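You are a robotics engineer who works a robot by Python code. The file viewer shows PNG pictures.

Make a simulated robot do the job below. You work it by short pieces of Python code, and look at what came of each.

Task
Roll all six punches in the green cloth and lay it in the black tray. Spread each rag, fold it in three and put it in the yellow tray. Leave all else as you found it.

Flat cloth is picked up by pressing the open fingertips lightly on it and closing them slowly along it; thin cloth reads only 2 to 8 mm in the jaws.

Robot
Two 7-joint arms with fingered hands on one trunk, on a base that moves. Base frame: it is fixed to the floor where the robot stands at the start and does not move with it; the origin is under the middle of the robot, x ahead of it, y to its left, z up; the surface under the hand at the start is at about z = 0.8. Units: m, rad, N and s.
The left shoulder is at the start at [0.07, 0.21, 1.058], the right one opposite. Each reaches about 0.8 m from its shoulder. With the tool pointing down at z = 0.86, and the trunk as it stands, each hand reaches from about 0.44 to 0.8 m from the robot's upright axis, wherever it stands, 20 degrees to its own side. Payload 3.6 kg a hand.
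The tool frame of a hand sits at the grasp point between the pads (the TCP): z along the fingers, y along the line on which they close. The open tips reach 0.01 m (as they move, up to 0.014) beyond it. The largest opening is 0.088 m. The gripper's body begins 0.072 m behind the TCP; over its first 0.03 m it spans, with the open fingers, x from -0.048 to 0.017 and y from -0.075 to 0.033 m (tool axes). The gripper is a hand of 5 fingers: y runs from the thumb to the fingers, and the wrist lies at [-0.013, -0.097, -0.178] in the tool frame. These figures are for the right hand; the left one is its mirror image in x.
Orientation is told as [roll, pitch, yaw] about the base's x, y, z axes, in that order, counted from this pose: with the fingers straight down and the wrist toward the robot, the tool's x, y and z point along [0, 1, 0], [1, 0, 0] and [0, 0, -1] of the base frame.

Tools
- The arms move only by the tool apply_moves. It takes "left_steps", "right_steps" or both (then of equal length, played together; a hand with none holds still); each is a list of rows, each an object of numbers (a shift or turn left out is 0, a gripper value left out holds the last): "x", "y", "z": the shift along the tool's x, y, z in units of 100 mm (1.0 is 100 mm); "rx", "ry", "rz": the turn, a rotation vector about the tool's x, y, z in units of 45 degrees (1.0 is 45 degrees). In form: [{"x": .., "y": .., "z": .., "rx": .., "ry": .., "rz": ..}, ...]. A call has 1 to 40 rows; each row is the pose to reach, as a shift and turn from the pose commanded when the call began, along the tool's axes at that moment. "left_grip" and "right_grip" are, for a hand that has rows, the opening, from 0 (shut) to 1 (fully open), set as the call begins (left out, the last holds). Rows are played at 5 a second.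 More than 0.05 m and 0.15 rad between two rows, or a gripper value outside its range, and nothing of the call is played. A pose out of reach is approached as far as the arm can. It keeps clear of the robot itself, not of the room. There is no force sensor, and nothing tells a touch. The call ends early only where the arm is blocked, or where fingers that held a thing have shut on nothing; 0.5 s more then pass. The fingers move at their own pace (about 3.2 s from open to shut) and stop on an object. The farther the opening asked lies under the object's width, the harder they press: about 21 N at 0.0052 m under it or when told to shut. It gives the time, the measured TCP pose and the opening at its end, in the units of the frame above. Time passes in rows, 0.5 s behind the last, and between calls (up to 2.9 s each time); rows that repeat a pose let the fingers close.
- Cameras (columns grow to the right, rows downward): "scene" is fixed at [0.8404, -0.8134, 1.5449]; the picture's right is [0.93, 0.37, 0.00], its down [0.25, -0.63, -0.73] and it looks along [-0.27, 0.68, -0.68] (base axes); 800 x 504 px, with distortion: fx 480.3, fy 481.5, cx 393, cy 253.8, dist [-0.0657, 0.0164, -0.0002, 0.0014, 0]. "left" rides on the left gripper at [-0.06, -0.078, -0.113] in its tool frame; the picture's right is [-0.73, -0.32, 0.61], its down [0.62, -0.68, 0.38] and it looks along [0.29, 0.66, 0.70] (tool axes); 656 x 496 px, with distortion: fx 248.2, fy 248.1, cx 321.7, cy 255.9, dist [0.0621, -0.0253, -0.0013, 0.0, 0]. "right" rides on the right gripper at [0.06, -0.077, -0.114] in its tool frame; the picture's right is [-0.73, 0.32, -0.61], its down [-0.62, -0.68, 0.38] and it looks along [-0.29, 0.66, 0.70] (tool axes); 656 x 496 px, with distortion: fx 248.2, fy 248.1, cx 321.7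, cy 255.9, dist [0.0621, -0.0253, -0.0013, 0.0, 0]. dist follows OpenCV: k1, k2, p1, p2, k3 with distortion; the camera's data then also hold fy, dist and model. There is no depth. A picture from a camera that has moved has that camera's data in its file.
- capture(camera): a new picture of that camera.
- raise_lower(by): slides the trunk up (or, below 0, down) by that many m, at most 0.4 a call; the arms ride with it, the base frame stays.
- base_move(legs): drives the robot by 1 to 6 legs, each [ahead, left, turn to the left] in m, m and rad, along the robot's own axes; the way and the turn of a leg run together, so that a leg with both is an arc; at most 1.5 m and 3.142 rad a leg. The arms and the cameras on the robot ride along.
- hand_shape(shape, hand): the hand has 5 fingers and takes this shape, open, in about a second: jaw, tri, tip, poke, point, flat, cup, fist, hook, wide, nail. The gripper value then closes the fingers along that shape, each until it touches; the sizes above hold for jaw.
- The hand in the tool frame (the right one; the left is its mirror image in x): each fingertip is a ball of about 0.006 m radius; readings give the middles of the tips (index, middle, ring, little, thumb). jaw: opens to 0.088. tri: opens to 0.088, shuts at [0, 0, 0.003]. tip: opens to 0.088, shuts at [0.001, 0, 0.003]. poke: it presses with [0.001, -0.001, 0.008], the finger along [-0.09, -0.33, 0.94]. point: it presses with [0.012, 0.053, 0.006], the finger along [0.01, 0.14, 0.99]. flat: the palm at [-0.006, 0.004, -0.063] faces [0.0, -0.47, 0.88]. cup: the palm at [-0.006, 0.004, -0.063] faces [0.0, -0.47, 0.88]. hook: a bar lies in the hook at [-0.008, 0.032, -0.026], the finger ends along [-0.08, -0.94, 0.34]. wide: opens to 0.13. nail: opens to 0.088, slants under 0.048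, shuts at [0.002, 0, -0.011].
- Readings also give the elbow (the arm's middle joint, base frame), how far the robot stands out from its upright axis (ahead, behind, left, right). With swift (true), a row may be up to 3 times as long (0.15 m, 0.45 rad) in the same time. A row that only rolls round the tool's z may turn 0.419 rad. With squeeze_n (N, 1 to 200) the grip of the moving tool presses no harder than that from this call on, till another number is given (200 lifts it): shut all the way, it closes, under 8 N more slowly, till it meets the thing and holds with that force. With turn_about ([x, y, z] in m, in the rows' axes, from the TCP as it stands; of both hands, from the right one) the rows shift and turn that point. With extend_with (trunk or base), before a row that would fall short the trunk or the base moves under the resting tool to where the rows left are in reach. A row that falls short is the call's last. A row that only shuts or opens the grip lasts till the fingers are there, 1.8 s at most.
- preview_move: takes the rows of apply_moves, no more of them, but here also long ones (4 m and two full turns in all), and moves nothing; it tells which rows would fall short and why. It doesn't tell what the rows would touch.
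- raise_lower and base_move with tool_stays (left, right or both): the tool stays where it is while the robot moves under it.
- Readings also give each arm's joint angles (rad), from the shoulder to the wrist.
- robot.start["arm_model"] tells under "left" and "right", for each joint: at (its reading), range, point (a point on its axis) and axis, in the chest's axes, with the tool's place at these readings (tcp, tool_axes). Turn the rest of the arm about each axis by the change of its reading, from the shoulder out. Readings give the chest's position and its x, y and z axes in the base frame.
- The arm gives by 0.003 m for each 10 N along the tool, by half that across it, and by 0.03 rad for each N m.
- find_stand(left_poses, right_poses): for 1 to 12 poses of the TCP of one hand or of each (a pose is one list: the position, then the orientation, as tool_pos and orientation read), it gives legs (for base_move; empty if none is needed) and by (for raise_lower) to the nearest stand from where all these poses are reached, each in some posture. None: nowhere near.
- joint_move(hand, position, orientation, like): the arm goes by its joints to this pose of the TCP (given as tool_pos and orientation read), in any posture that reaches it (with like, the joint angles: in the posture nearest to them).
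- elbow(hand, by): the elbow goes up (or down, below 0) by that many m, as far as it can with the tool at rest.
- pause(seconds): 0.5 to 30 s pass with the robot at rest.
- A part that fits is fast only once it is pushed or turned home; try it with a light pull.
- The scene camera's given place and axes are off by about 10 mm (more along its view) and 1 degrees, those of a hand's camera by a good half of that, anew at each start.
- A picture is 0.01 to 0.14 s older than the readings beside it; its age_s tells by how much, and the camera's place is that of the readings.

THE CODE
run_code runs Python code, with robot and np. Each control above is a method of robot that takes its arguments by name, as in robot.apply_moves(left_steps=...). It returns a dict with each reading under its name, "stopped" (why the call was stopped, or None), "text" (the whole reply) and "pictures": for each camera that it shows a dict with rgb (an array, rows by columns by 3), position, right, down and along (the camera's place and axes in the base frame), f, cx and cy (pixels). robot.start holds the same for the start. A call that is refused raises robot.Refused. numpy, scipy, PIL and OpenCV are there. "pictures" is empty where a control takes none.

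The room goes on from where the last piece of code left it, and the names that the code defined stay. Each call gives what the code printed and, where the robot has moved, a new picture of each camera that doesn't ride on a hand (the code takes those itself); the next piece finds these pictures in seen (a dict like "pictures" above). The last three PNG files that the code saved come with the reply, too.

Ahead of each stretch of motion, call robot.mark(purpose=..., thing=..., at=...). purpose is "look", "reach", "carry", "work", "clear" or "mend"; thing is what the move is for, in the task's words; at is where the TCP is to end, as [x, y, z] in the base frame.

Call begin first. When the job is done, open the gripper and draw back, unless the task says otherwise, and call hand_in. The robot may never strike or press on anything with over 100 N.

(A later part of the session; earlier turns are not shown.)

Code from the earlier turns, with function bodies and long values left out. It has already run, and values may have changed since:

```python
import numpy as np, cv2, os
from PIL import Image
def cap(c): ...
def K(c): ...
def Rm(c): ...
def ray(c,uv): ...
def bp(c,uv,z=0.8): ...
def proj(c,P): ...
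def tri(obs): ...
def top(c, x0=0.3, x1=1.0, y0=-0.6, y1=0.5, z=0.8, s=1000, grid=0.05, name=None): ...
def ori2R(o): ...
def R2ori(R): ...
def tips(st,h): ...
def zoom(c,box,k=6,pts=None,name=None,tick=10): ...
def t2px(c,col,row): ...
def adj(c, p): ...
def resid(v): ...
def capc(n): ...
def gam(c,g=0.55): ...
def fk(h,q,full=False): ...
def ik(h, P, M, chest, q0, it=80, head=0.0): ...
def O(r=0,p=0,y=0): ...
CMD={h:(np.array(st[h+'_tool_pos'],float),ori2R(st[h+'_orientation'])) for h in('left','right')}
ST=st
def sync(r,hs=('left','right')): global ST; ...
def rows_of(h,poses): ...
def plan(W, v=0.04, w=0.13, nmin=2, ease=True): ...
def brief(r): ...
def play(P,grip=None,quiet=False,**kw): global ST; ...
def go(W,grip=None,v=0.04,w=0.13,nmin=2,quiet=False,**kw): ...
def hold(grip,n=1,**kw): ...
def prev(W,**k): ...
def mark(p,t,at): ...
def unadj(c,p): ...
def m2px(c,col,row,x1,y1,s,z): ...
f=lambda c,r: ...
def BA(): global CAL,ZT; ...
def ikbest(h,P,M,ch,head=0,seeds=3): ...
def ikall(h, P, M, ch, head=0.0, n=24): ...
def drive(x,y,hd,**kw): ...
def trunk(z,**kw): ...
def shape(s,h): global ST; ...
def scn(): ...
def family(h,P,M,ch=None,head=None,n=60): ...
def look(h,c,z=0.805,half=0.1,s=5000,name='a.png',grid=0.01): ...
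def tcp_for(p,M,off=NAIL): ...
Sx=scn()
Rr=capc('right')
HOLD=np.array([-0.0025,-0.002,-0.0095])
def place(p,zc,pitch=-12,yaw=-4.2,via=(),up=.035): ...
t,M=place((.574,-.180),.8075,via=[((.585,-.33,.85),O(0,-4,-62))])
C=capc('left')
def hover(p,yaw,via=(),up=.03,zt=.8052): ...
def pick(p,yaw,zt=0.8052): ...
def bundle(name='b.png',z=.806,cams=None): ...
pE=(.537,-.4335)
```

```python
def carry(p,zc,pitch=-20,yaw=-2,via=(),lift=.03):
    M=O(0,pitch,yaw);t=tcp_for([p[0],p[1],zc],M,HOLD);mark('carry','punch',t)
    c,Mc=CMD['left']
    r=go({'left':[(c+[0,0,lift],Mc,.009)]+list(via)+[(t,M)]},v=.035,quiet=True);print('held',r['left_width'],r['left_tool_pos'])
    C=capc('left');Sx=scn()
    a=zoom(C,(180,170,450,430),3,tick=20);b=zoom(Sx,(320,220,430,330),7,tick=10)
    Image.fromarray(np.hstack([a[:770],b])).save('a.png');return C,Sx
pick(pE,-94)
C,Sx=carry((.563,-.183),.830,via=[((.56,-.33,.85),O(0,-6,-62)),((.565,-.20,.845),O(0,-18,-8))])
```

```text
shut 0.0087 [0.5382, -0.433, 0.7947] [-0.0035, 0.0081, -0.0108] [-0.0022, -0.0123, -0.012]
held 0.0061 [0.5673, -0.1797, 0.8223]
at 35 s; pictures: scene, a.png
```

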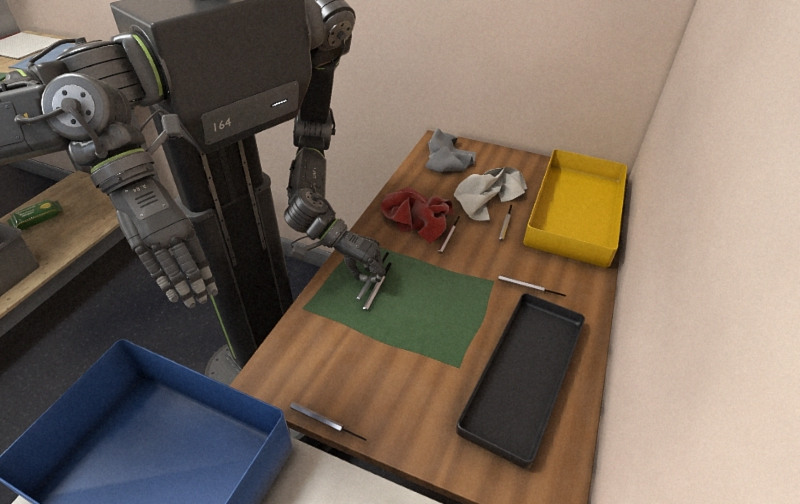

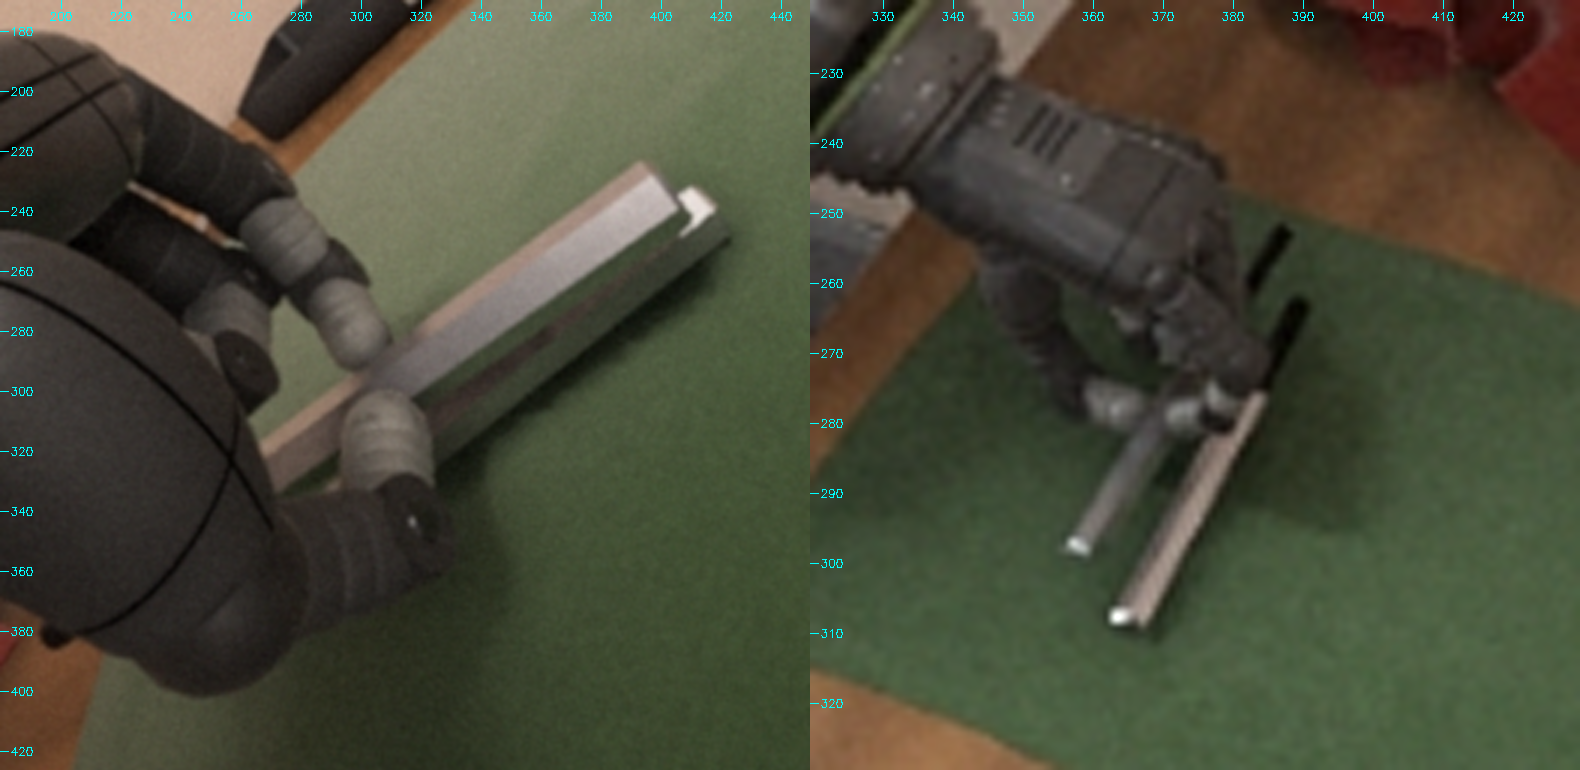

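```python
b,_=tri([(Sx,(358,298)),(C,(399,236))]);tp,_2=tri([(Sx,(387.5,252.5)),(C,(197,382))]);print(b,_,tp,_2)
b1,_=tri([(Sx,(365,308.5)),(C,(416,243))]);print(b1,_)
```

```text
[ 0.5595 -0.2351  0.825 ] [array([ 0.1, -0.1]), array([ 0.4, -0.1])] [ 0.5689 -0.093   0.8309] [array([-0. , -0.3]), array([ 1.2, -0.4])]
[ 0.5757 -0.2393  0.8035] [array([-0.,  0.]), array([-0.3, -0. ])]
at 35 s; pictures: none, as the robot has not moved
```

```python
def setdown(dxy,zidx,pitch=-20,yaw=1.5,g=.2):
    c,Mc=CMD['left'];ft=np.array(ST['left_fingertips'])[0]
    ctr=c+Mc@HOLD;M=O(0,pitch,yaw);t=ctr+[dxy[0],dxy[1],0]-M@HOLD;t[2]=zidx-(M@ft)[2]
    r=go({'left':[(t,M,.008)]},quiet=True);print('before release',r['left_width'],tips(r,'left')[[0,4]].ravel())
    mark('clear','punch',t+[0,0,.035]);hold({'left':g},1,quiet=True)
setdown((0.0003,-.002),.8165)
pF=(.592,-.4895)
hover(pF,-94.5,via=[((.58,-.35,.85),O(0,-4,-66))]);bundle()
```

```text
before release 0.0061 [ 0.5705 -0.1849  0.8172  0.5536 -0.1825  0.8114]
at 42 s; pictures: scene, a.png, b.png
```

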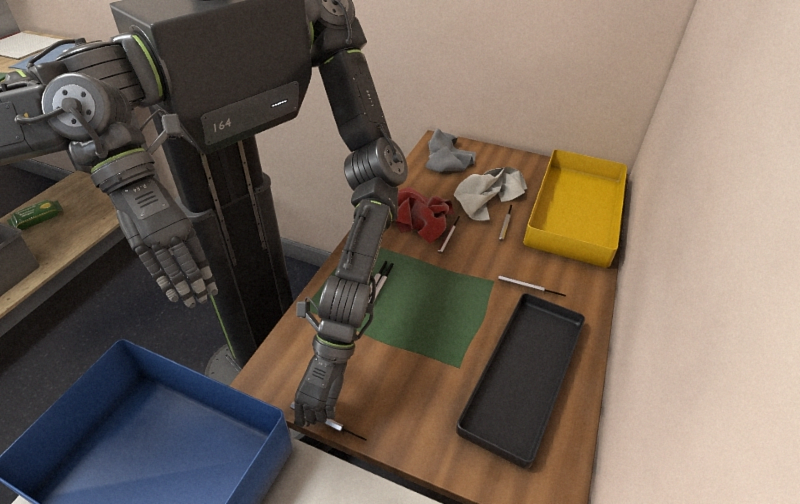

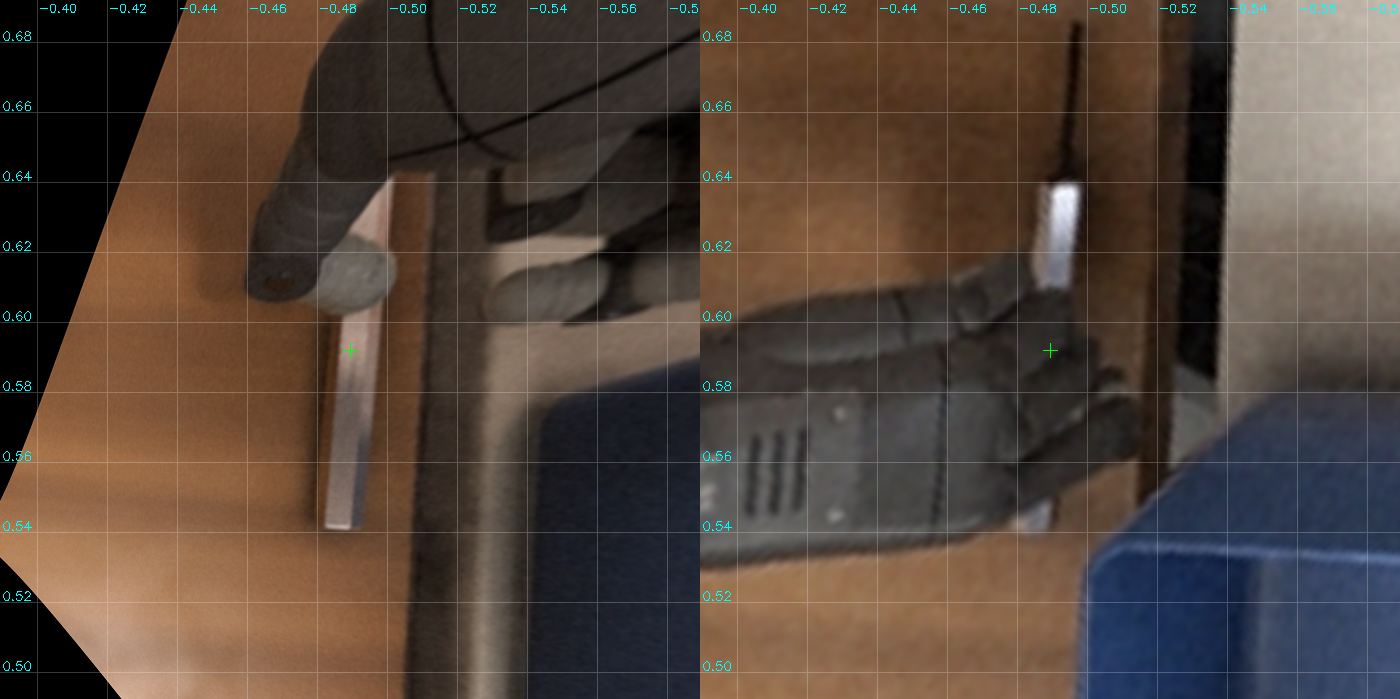

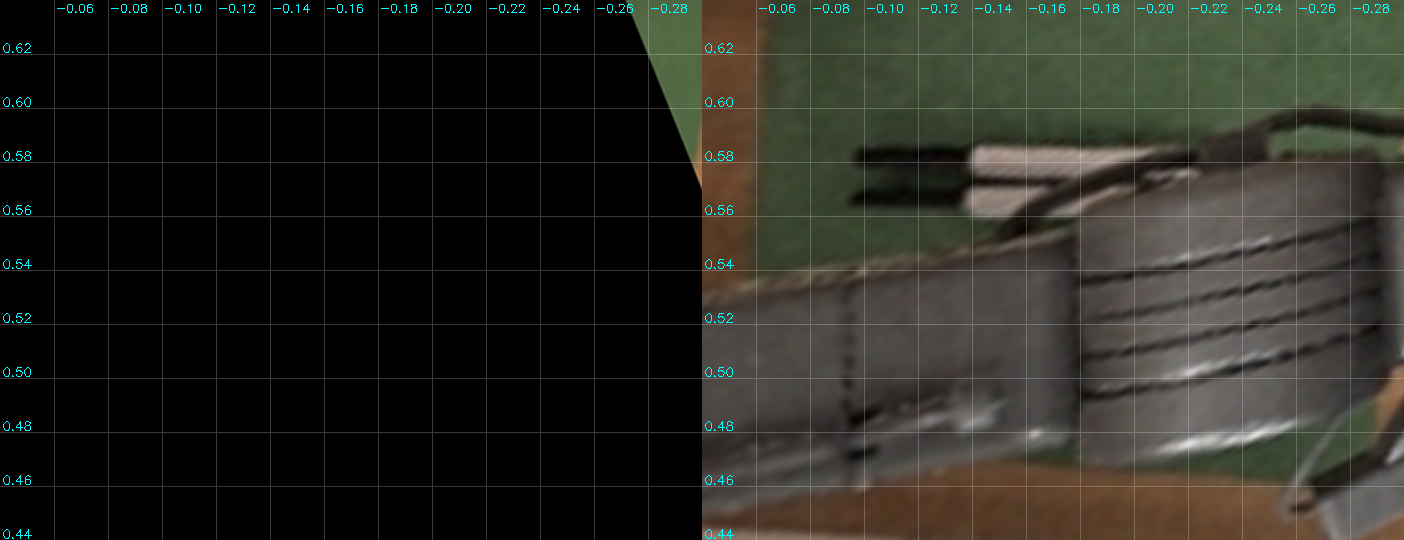

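```python
def pick(p,yaw,zt=0.8052,g=None):
    M=O(y=yaw);t=tcp_for([p[0],p[1],zt],M)
    go({'left':[(t,M,.012)]},None if g is None else {'left':g},quiet=True)
    r=hold({'left':0},1,squeeze_n=5,quiet=True)
    print('shut',r['left_width'],r['left_tool_pos'],r['left_fingertips'][0],r['left_fingertips'][4])
    if not .005<r['left_width']<.013: raise RuntimeError('odd grip')
    return t,M
pick((.592,-.489),-94.5,g=.215)
C,Sx=carry((.551,-.188),.830,yaw=0,via=[((.575,-.36,.85),O(0,-6,-66)),((.555,-.21,.845),O(0,-18,-8))])
```

```text
shut 0.0087 [0.5936, -0.489, 0.7945] [-0.0027, 0.0083, -0.0112] [-0.0017, -0.0116, -0.0121]
held 0.0046 [0.5555, -0.1847, 0.8226]
at 50 s; pictures: scene, a.png
```

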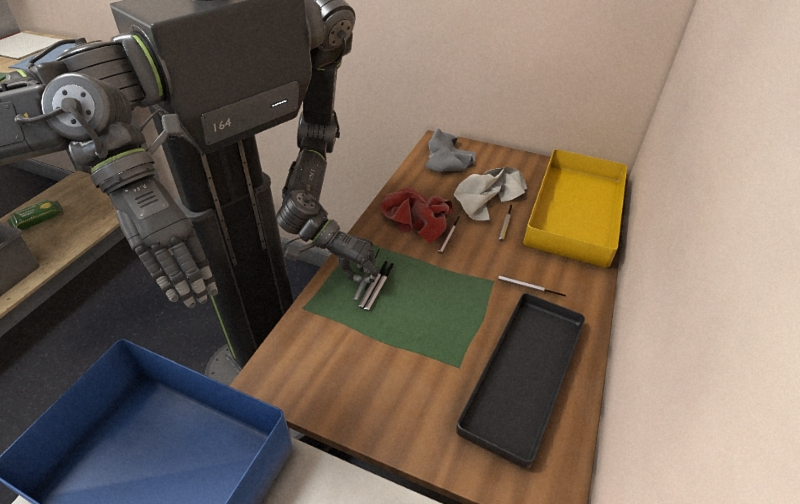

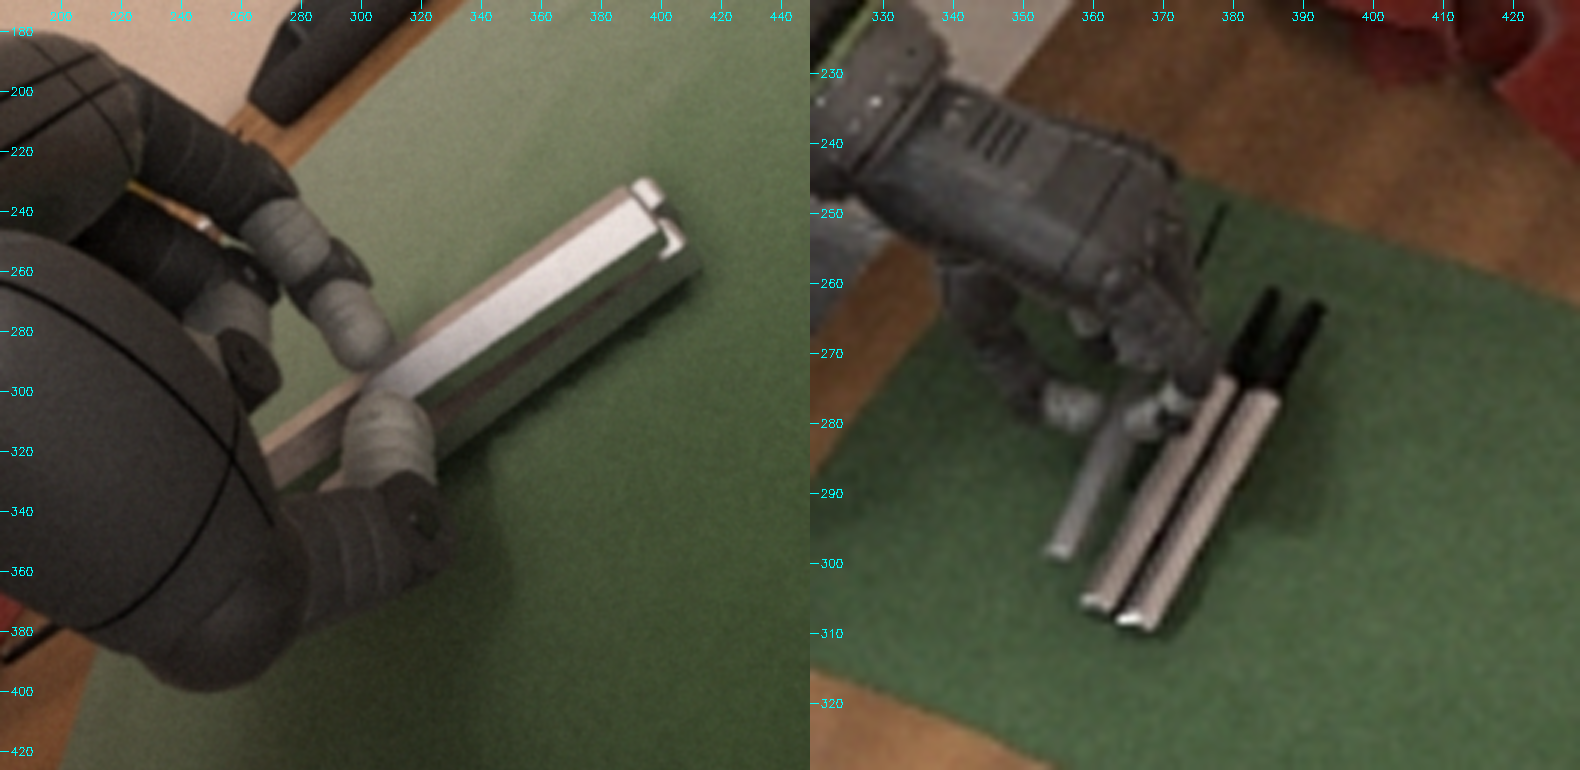

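```python
b,_=tri([(Sx,(355,299)),(C,(393,243))]);tp,_2=tri([(Sx,(378.7,248.7)),(C,(181,390))]);print(b,_,tp,_2)
a=np.degrees(np.arctan2(-(tp[0]-b[0]),tp[1]-b[1]));xg=np.interp(-.185,[b[1],tp[1]],[b[0],tp[0]]);print(a,xg)
assert abs(a)<5 and abs(xg-.552)<.004
setdown((.5525-xg,-.002),.8172,yaw=0-a-.5)
pC=(.6726,.033)
hover((pC[0]+.008,pC[1]),-3,via=[((.63,-.05,.855),O(0,-8,-3))],up=.045);bundle(cams=(capc('left'),scn()))
```

```text
[ 0.5535 -0.2366  0.8215] [array([ 0.2, -0.2]), array([ 1.1, -0.1])] [ 0.5488 -0.095   0.8373] [array([-0. , -0.2]), array([ 1. , -0.4])]
1.8961069339995056 0.5517931539837421
before release 0.0046 [ 0.5586 -0.1907  0.818   0.5412 -0.1884  0.812 ]
at 56 s; pictures: scene, a.png, b.png
```

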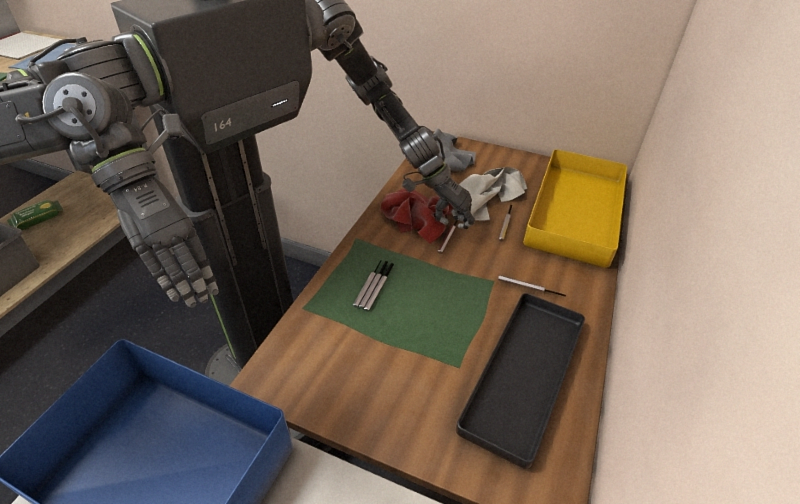

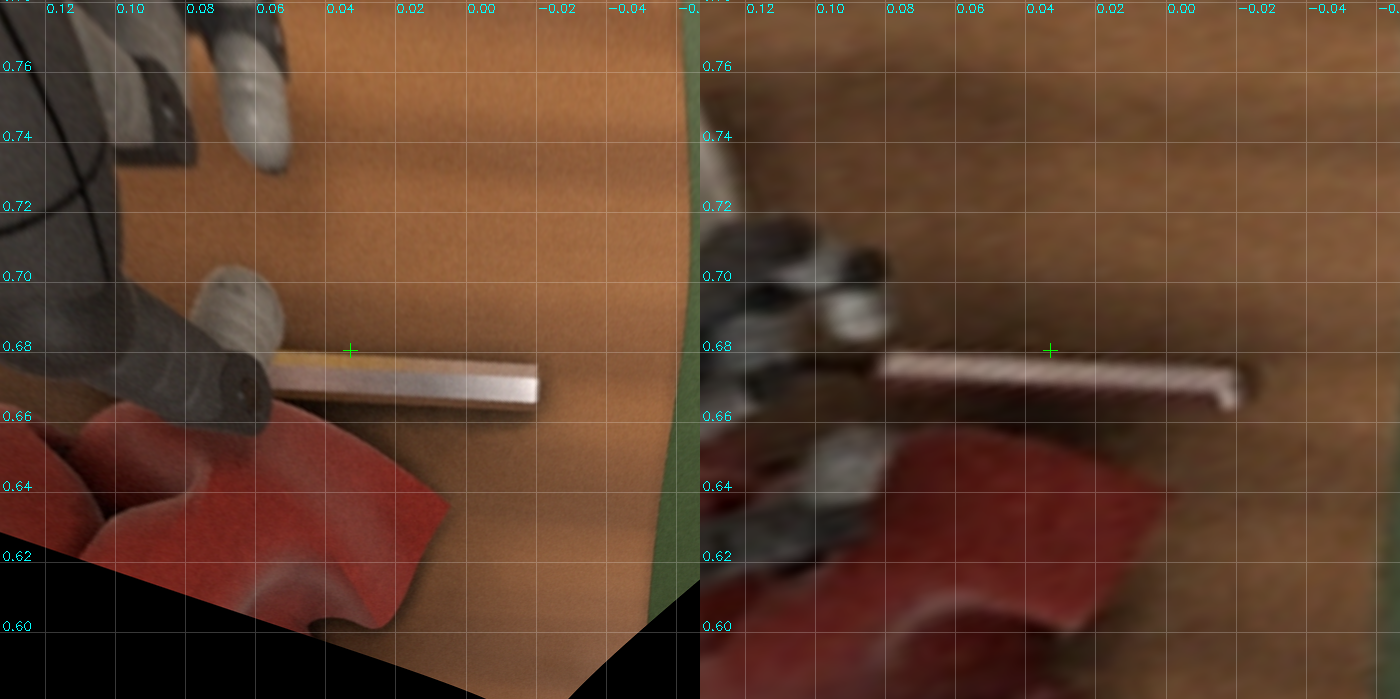

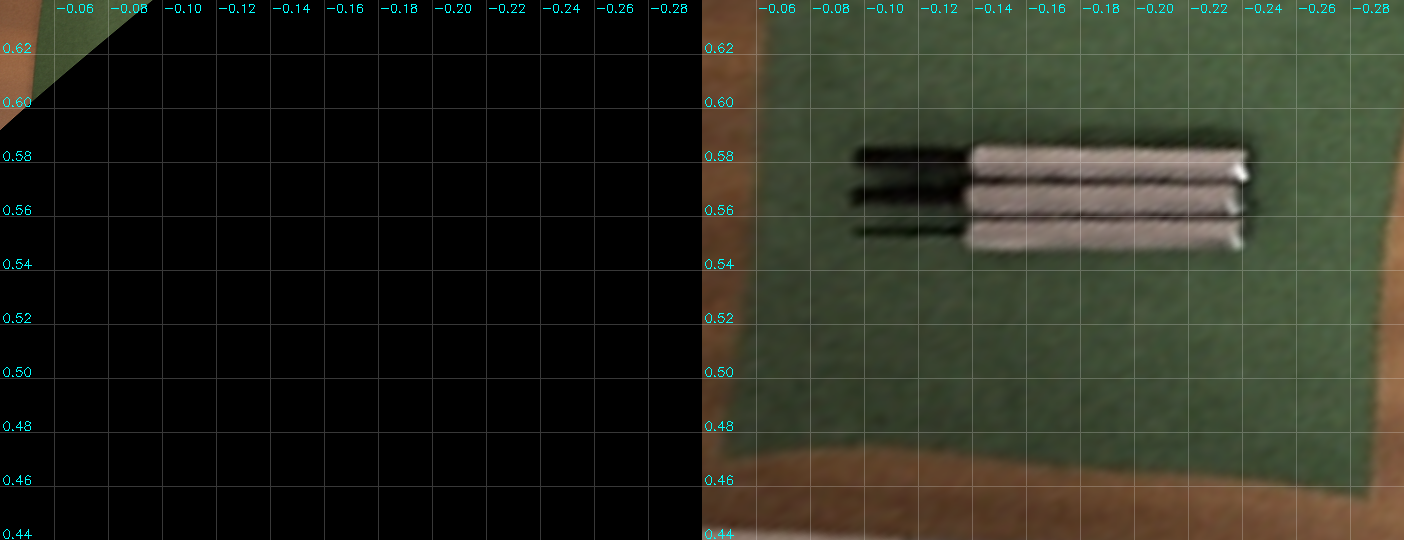

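```python
pick((.6725,.0335),-3,g=.215)
C,Sx=carry((.5733,-.185),.838,pitch=-12,yaw=-1,via=[((.645,-.04,.85),O(0,-5,-2))])
```

```text
shut 0.0084 [0.6724, 0.0369, 0.7949] [-0.0025, 0.0081, -0.011] [-0.0016, -0.0124, -0.012]
held 0.0064 [0.5765, -0.1817, 0.8304]
at 61 s; pictures: scene, a.png
```

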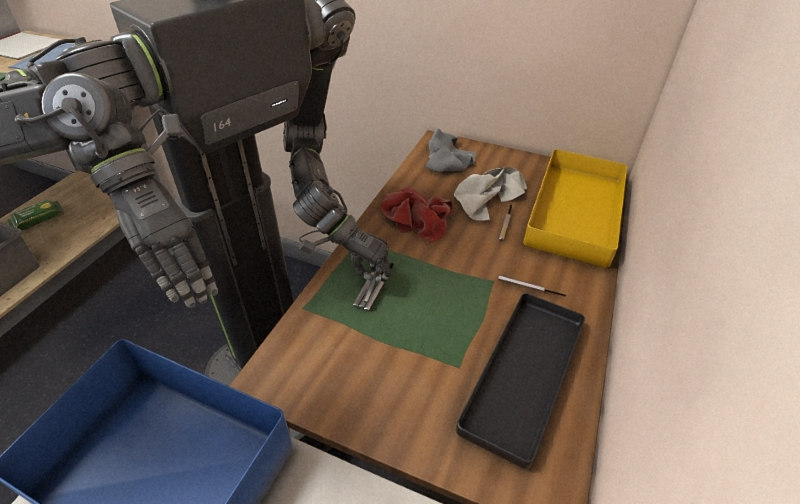

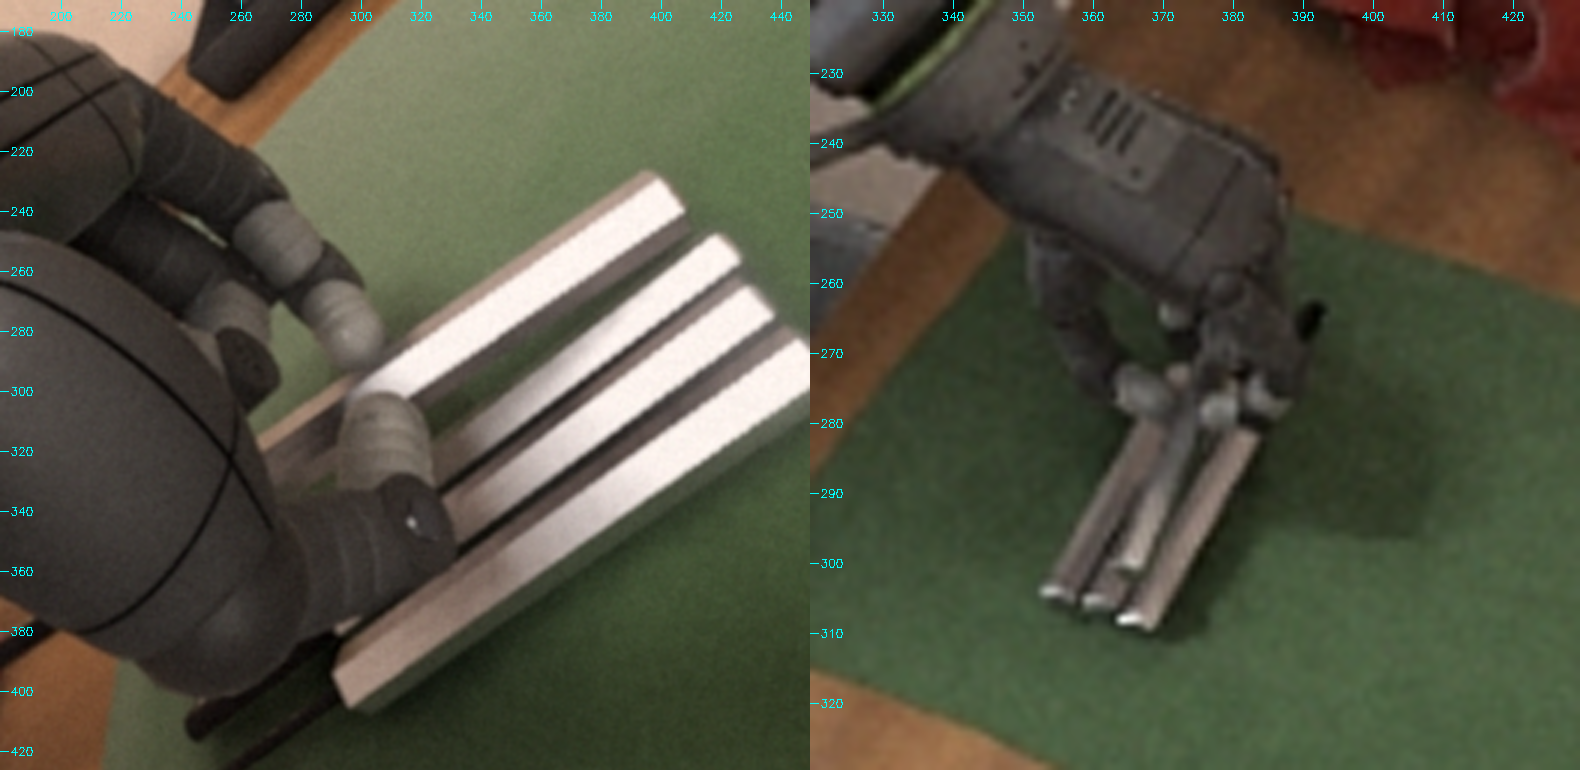

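```python
b,_=tri([(Sx,(365.3,300.6)),(C,(402,237))]);print(b,_)
c,Mc=CMD['left'];g=c+Mc@(HOLD+[0,0,.002]);print(g,np.degrees(np.arctan2(-(g[0]-b[0]),g[1]-b[1])))
for s_,l_ in [((366,308.5),(422,257)),((361,306),(434,275)),((355,304.6),(449,293))]: print(tri([(Sx,s_),(C,l_)]))
print(bp(C,[(244,413),(252,426)],.805))
```

```text
[ 0.5764 -0.2377  0.8262] [array([-0. ,  0.1]), array([-0.4, -0. ])]
[ 0.5737 -0.185   0.836 ] 2.88833279122841
(array([ 0.5779, -0.2388,  0.8042]), [array([ 0.1, -0.1]), array([ 0.3, -0. ])])
(array([ 0.5654, -0.2367,  0.8039]), [array([-0.1,  0.1]), array([-1. , -0.1])])
(array([ 0.5526, -0.2368,  0.8038]), [array([ 0.1, -0.1]), array([0.8, 0.1])])
[[ 0.5662 -0.0938  0.805 ]
 [ 0.5555 -0.1017  0.805 ]]
at 61 s; pictures: none, as the robot has not moved
```

```python
setdown((-.001,0),.8212,pitch=-12,yaw=-3.8,g=.19)
pB=(.7937,.127)
hover(pB,0.3,via=[((.70,-.02,.86),O(0,-5,-2))],up=.035);bundle(cams=(capc('left'),scn()),z=.812)
```

```text
before release 0.0064 [ 0.5807 -0.1848  0.8224  0.5605 -0.184   0.8191]
at 68 s; pictures: scene, a.png, b.png
```

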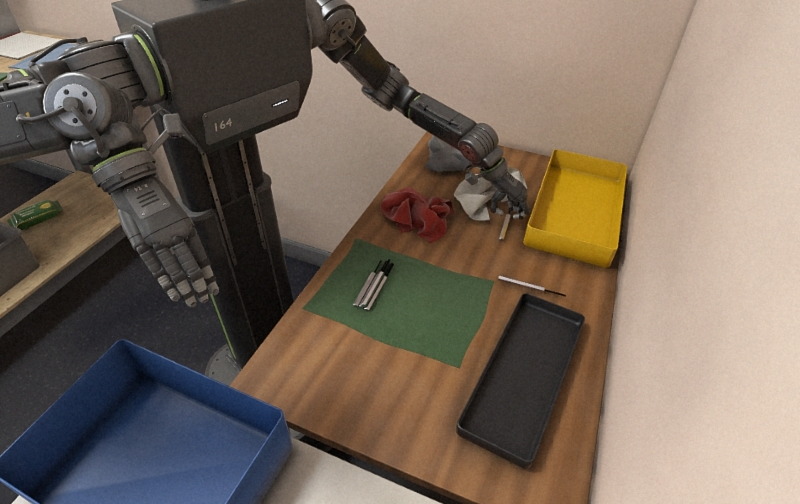

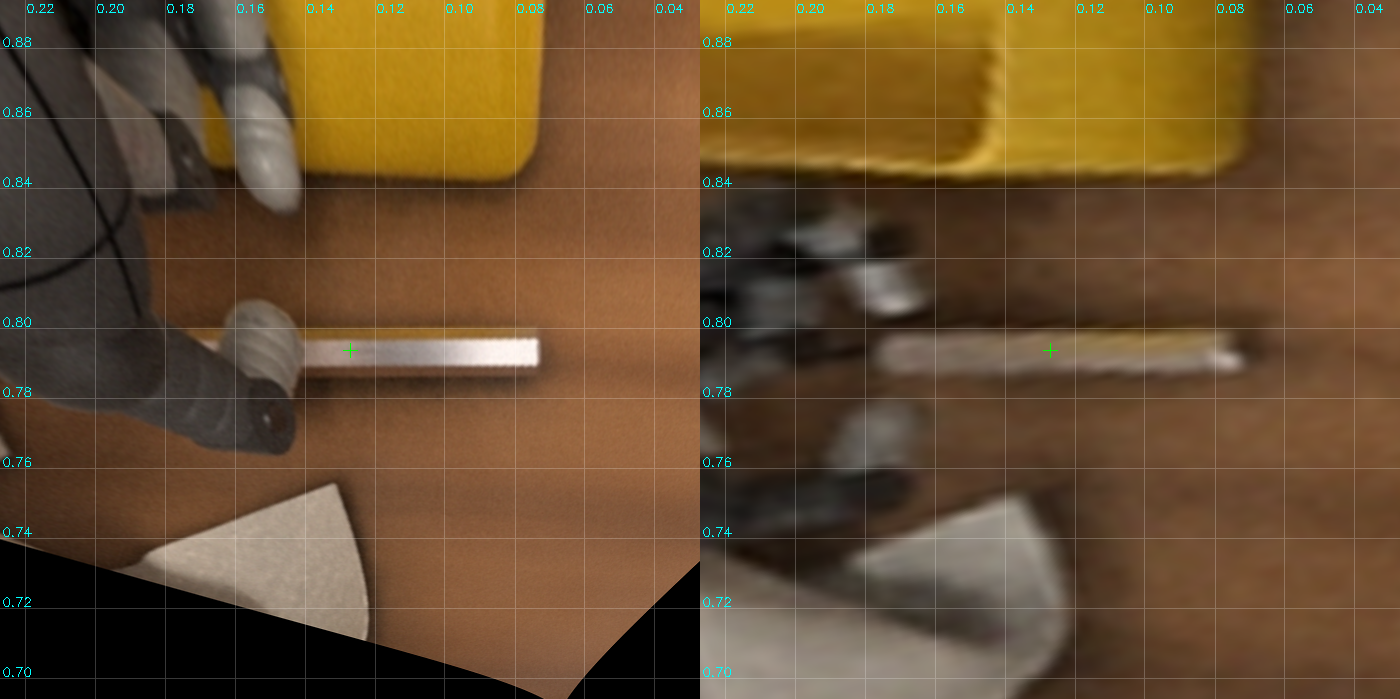

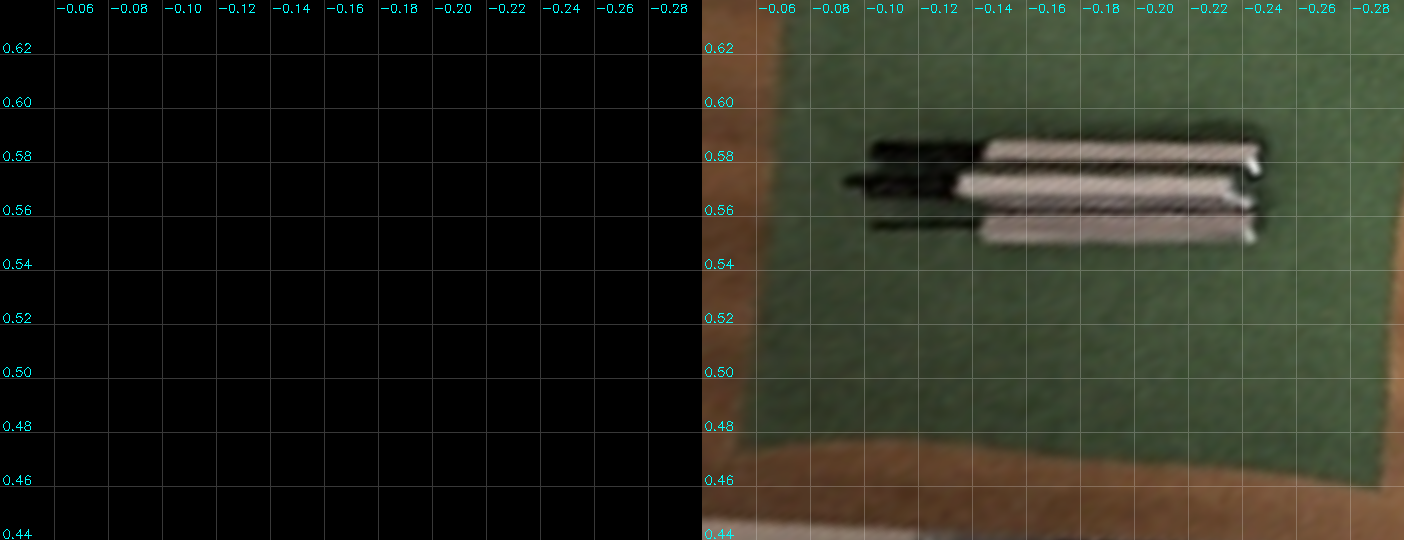

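```python
pick((.7932,.1275),0.3,g=.215)
C,Sx=carry((.5595,-.186),.845,pitch=-20,yaw=-1,via=[((.70,-.01,.86),O(0,-8,-1))],lift=.035)
```

```text
shut 0.0093 [0.7926, 0.1301, 0.7945] [-0.003, 0.0098, -0.011] [-0.0012, -0.0118, -0.0118]
held 0.007 [0.5635, -0.1823, 0.8367]
at 75 s; pictures: scene, a.png
```

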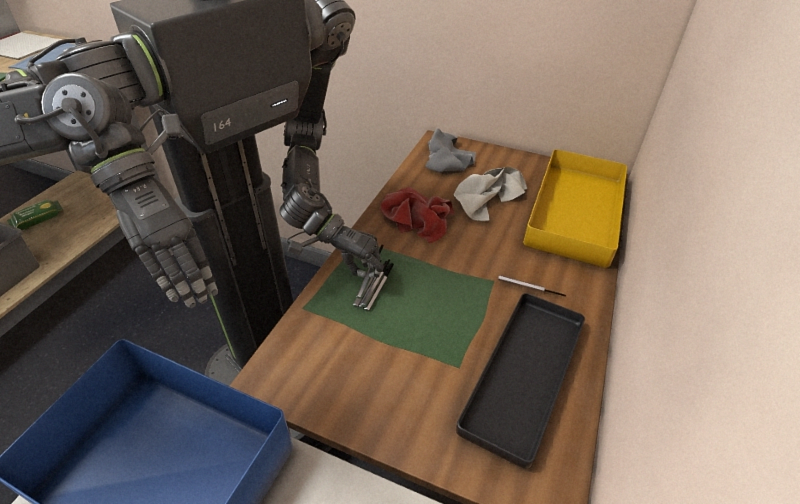

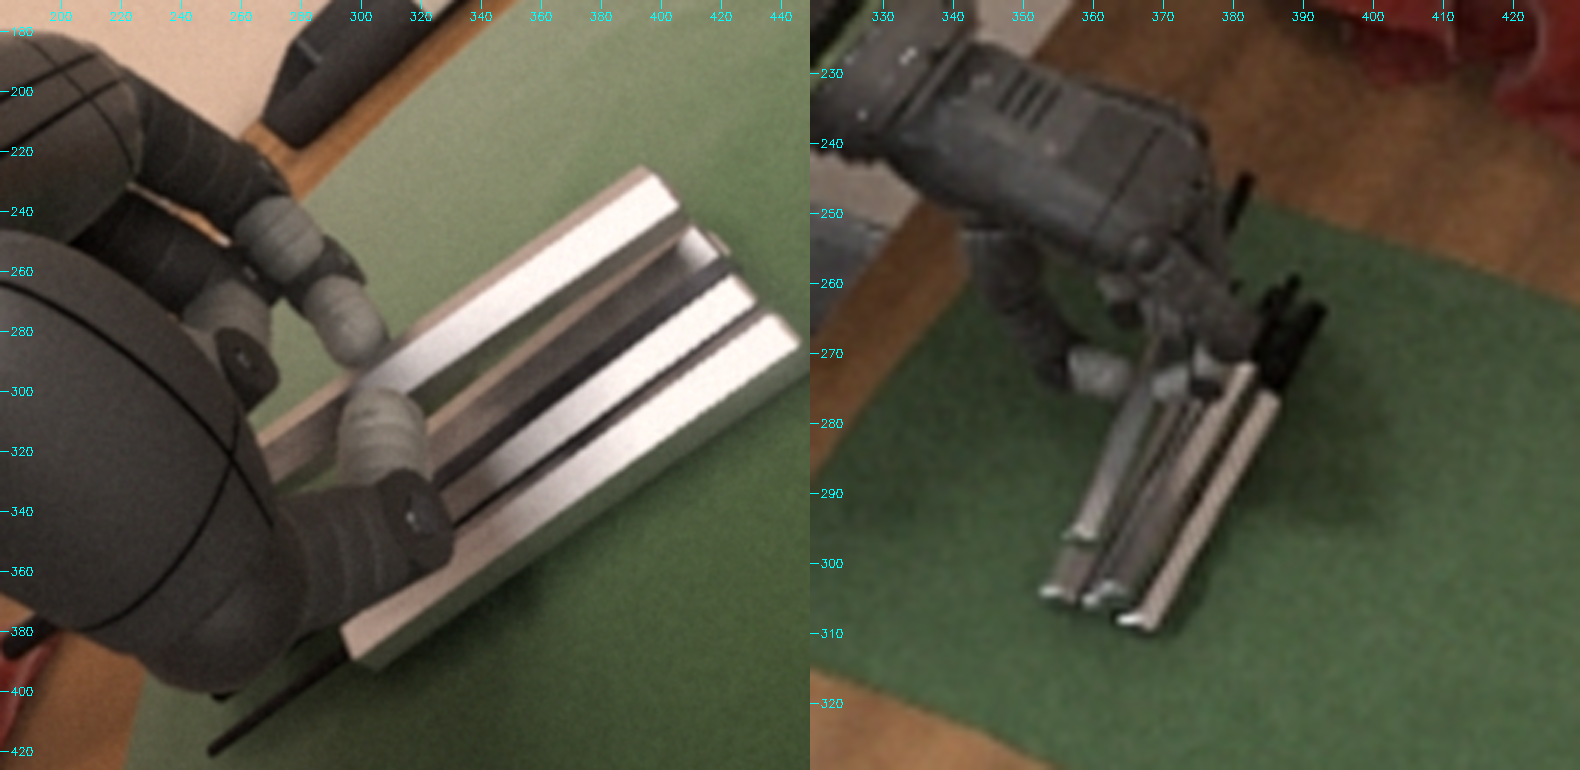

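```python
b,_=tri([(Sx,(358.3,296.3)),(C,(401,236))]);tp,_2=tri([(Sx,(381.8,244.7)),(C,(182,386))]);print(b,_,tp,_2)
print('4th',tri([(Sx,(362.5,304.3)),(C,(414,254))]))
a=np.degrees(np.arctan2(-(tp[0]-b[0]),tp[1]-b[1]));xg=np.interp(-.186,[b[1],tp[1]],[b[0],tp[0]]);print(a,xg)
assert abs(a)<7 and abs(xg-.56)<.004
pA=(.8665,-.0545)
prev({'left':[((.72,-.12,.86),O(0,-5,-45)),((.868,-.0545,.83),O(y=-92)),((.868,-.0545,.793),O(y=-92))]})
setdown((.5592-xg,0),.8255,yaw=-1-a-.3,g=.19)
hover(pA,-92,via=[((.72,-.12,.865),O(0,-5,-48))],up=.045);bundle(cams=(capc('left'),scn()),z=.812)
```

```text
[ 0.562  -0.2385  0.8346] [array([ 0.1, -0.1]), array([ 0.4, -0. ])] [ 0.5571 -0.097   0.8535] [array([-0. , -0.2]), array([ 1.1, -0.4])]
4th (array([ 0.5705, -0.2379,  0.8138]), [array([ 0.3, -0.3]), array([ 1.5, -0. ])])
1.9949549910873978 0.5602000353332846
17 every row is in reach
left fingertips at the last pose, as now bent (base frame): [[0.864, -0.062, 0.805], [0.874, -0.052, 0.842], [0.888, -0.049, 0.847], [0.898, -0.05, 0.852], [0.866, -0.043, 0.806]]
before release 0.0052 [ 0.5665 -0.185   0.8256  0.549  -0.1835  0.819 ]
at 82 s; pictures: scene, a.png, b.png
```

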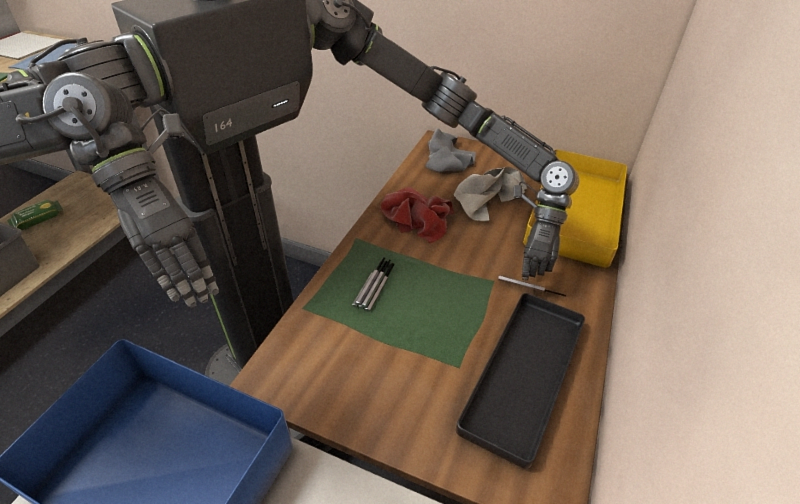

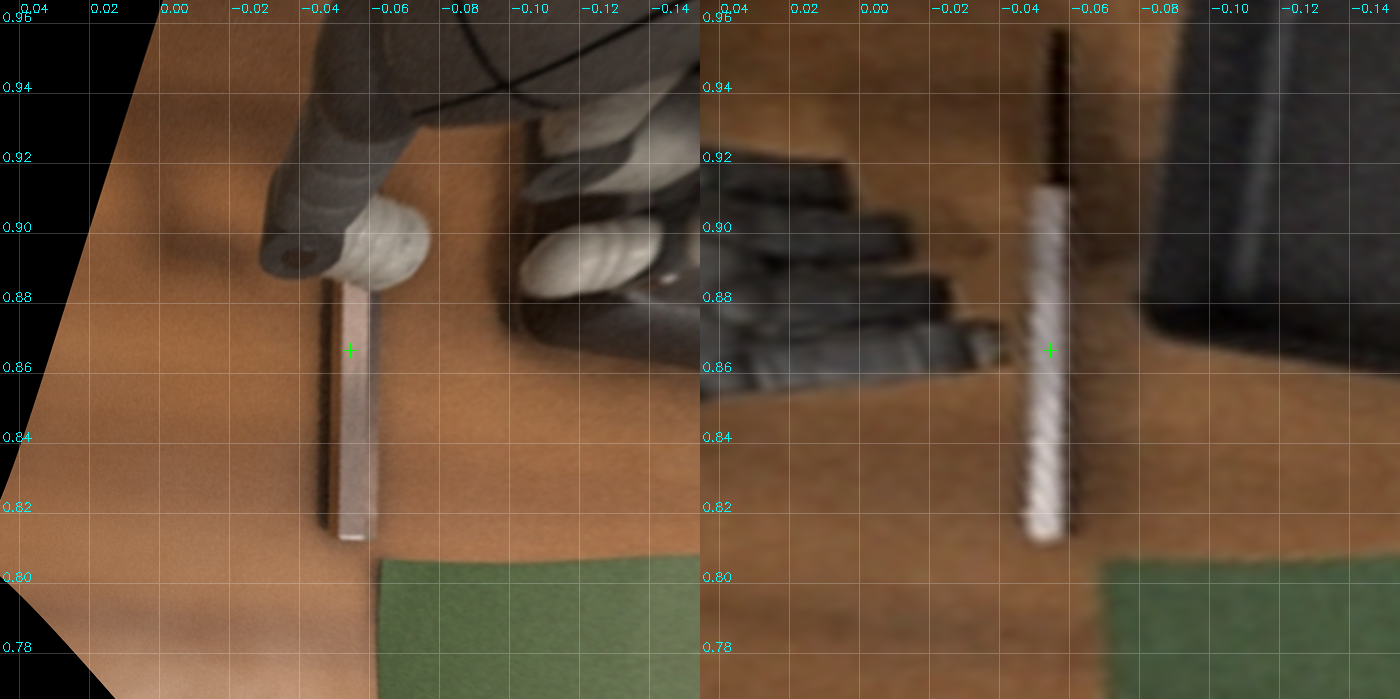

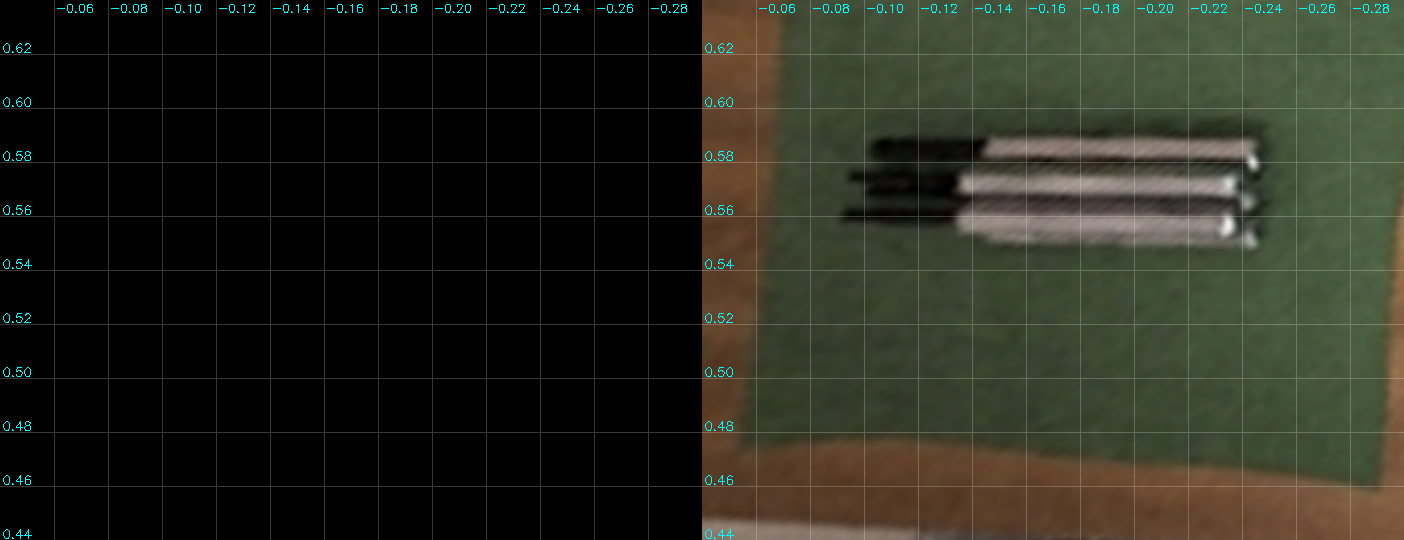

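```python
pick((.8655,-.054),-90.5,g=.205)
C,Sx=carry((.566,-.187),.853,pitch=-12,yaw=-2,via=[((.72,-.12,.87),O(0,-5,-48))],lift=.04)
```

```text
shut 0.0099 [0.8674, -0.0527, 0.7941] [-0.0032, 0.0093, -0.0102] [-0.0017, -0.0115, -0.0136]
held 0.0075 [0.5696, -0.1833, 0.844]
at 89 s; pictures: scene, a.png
```

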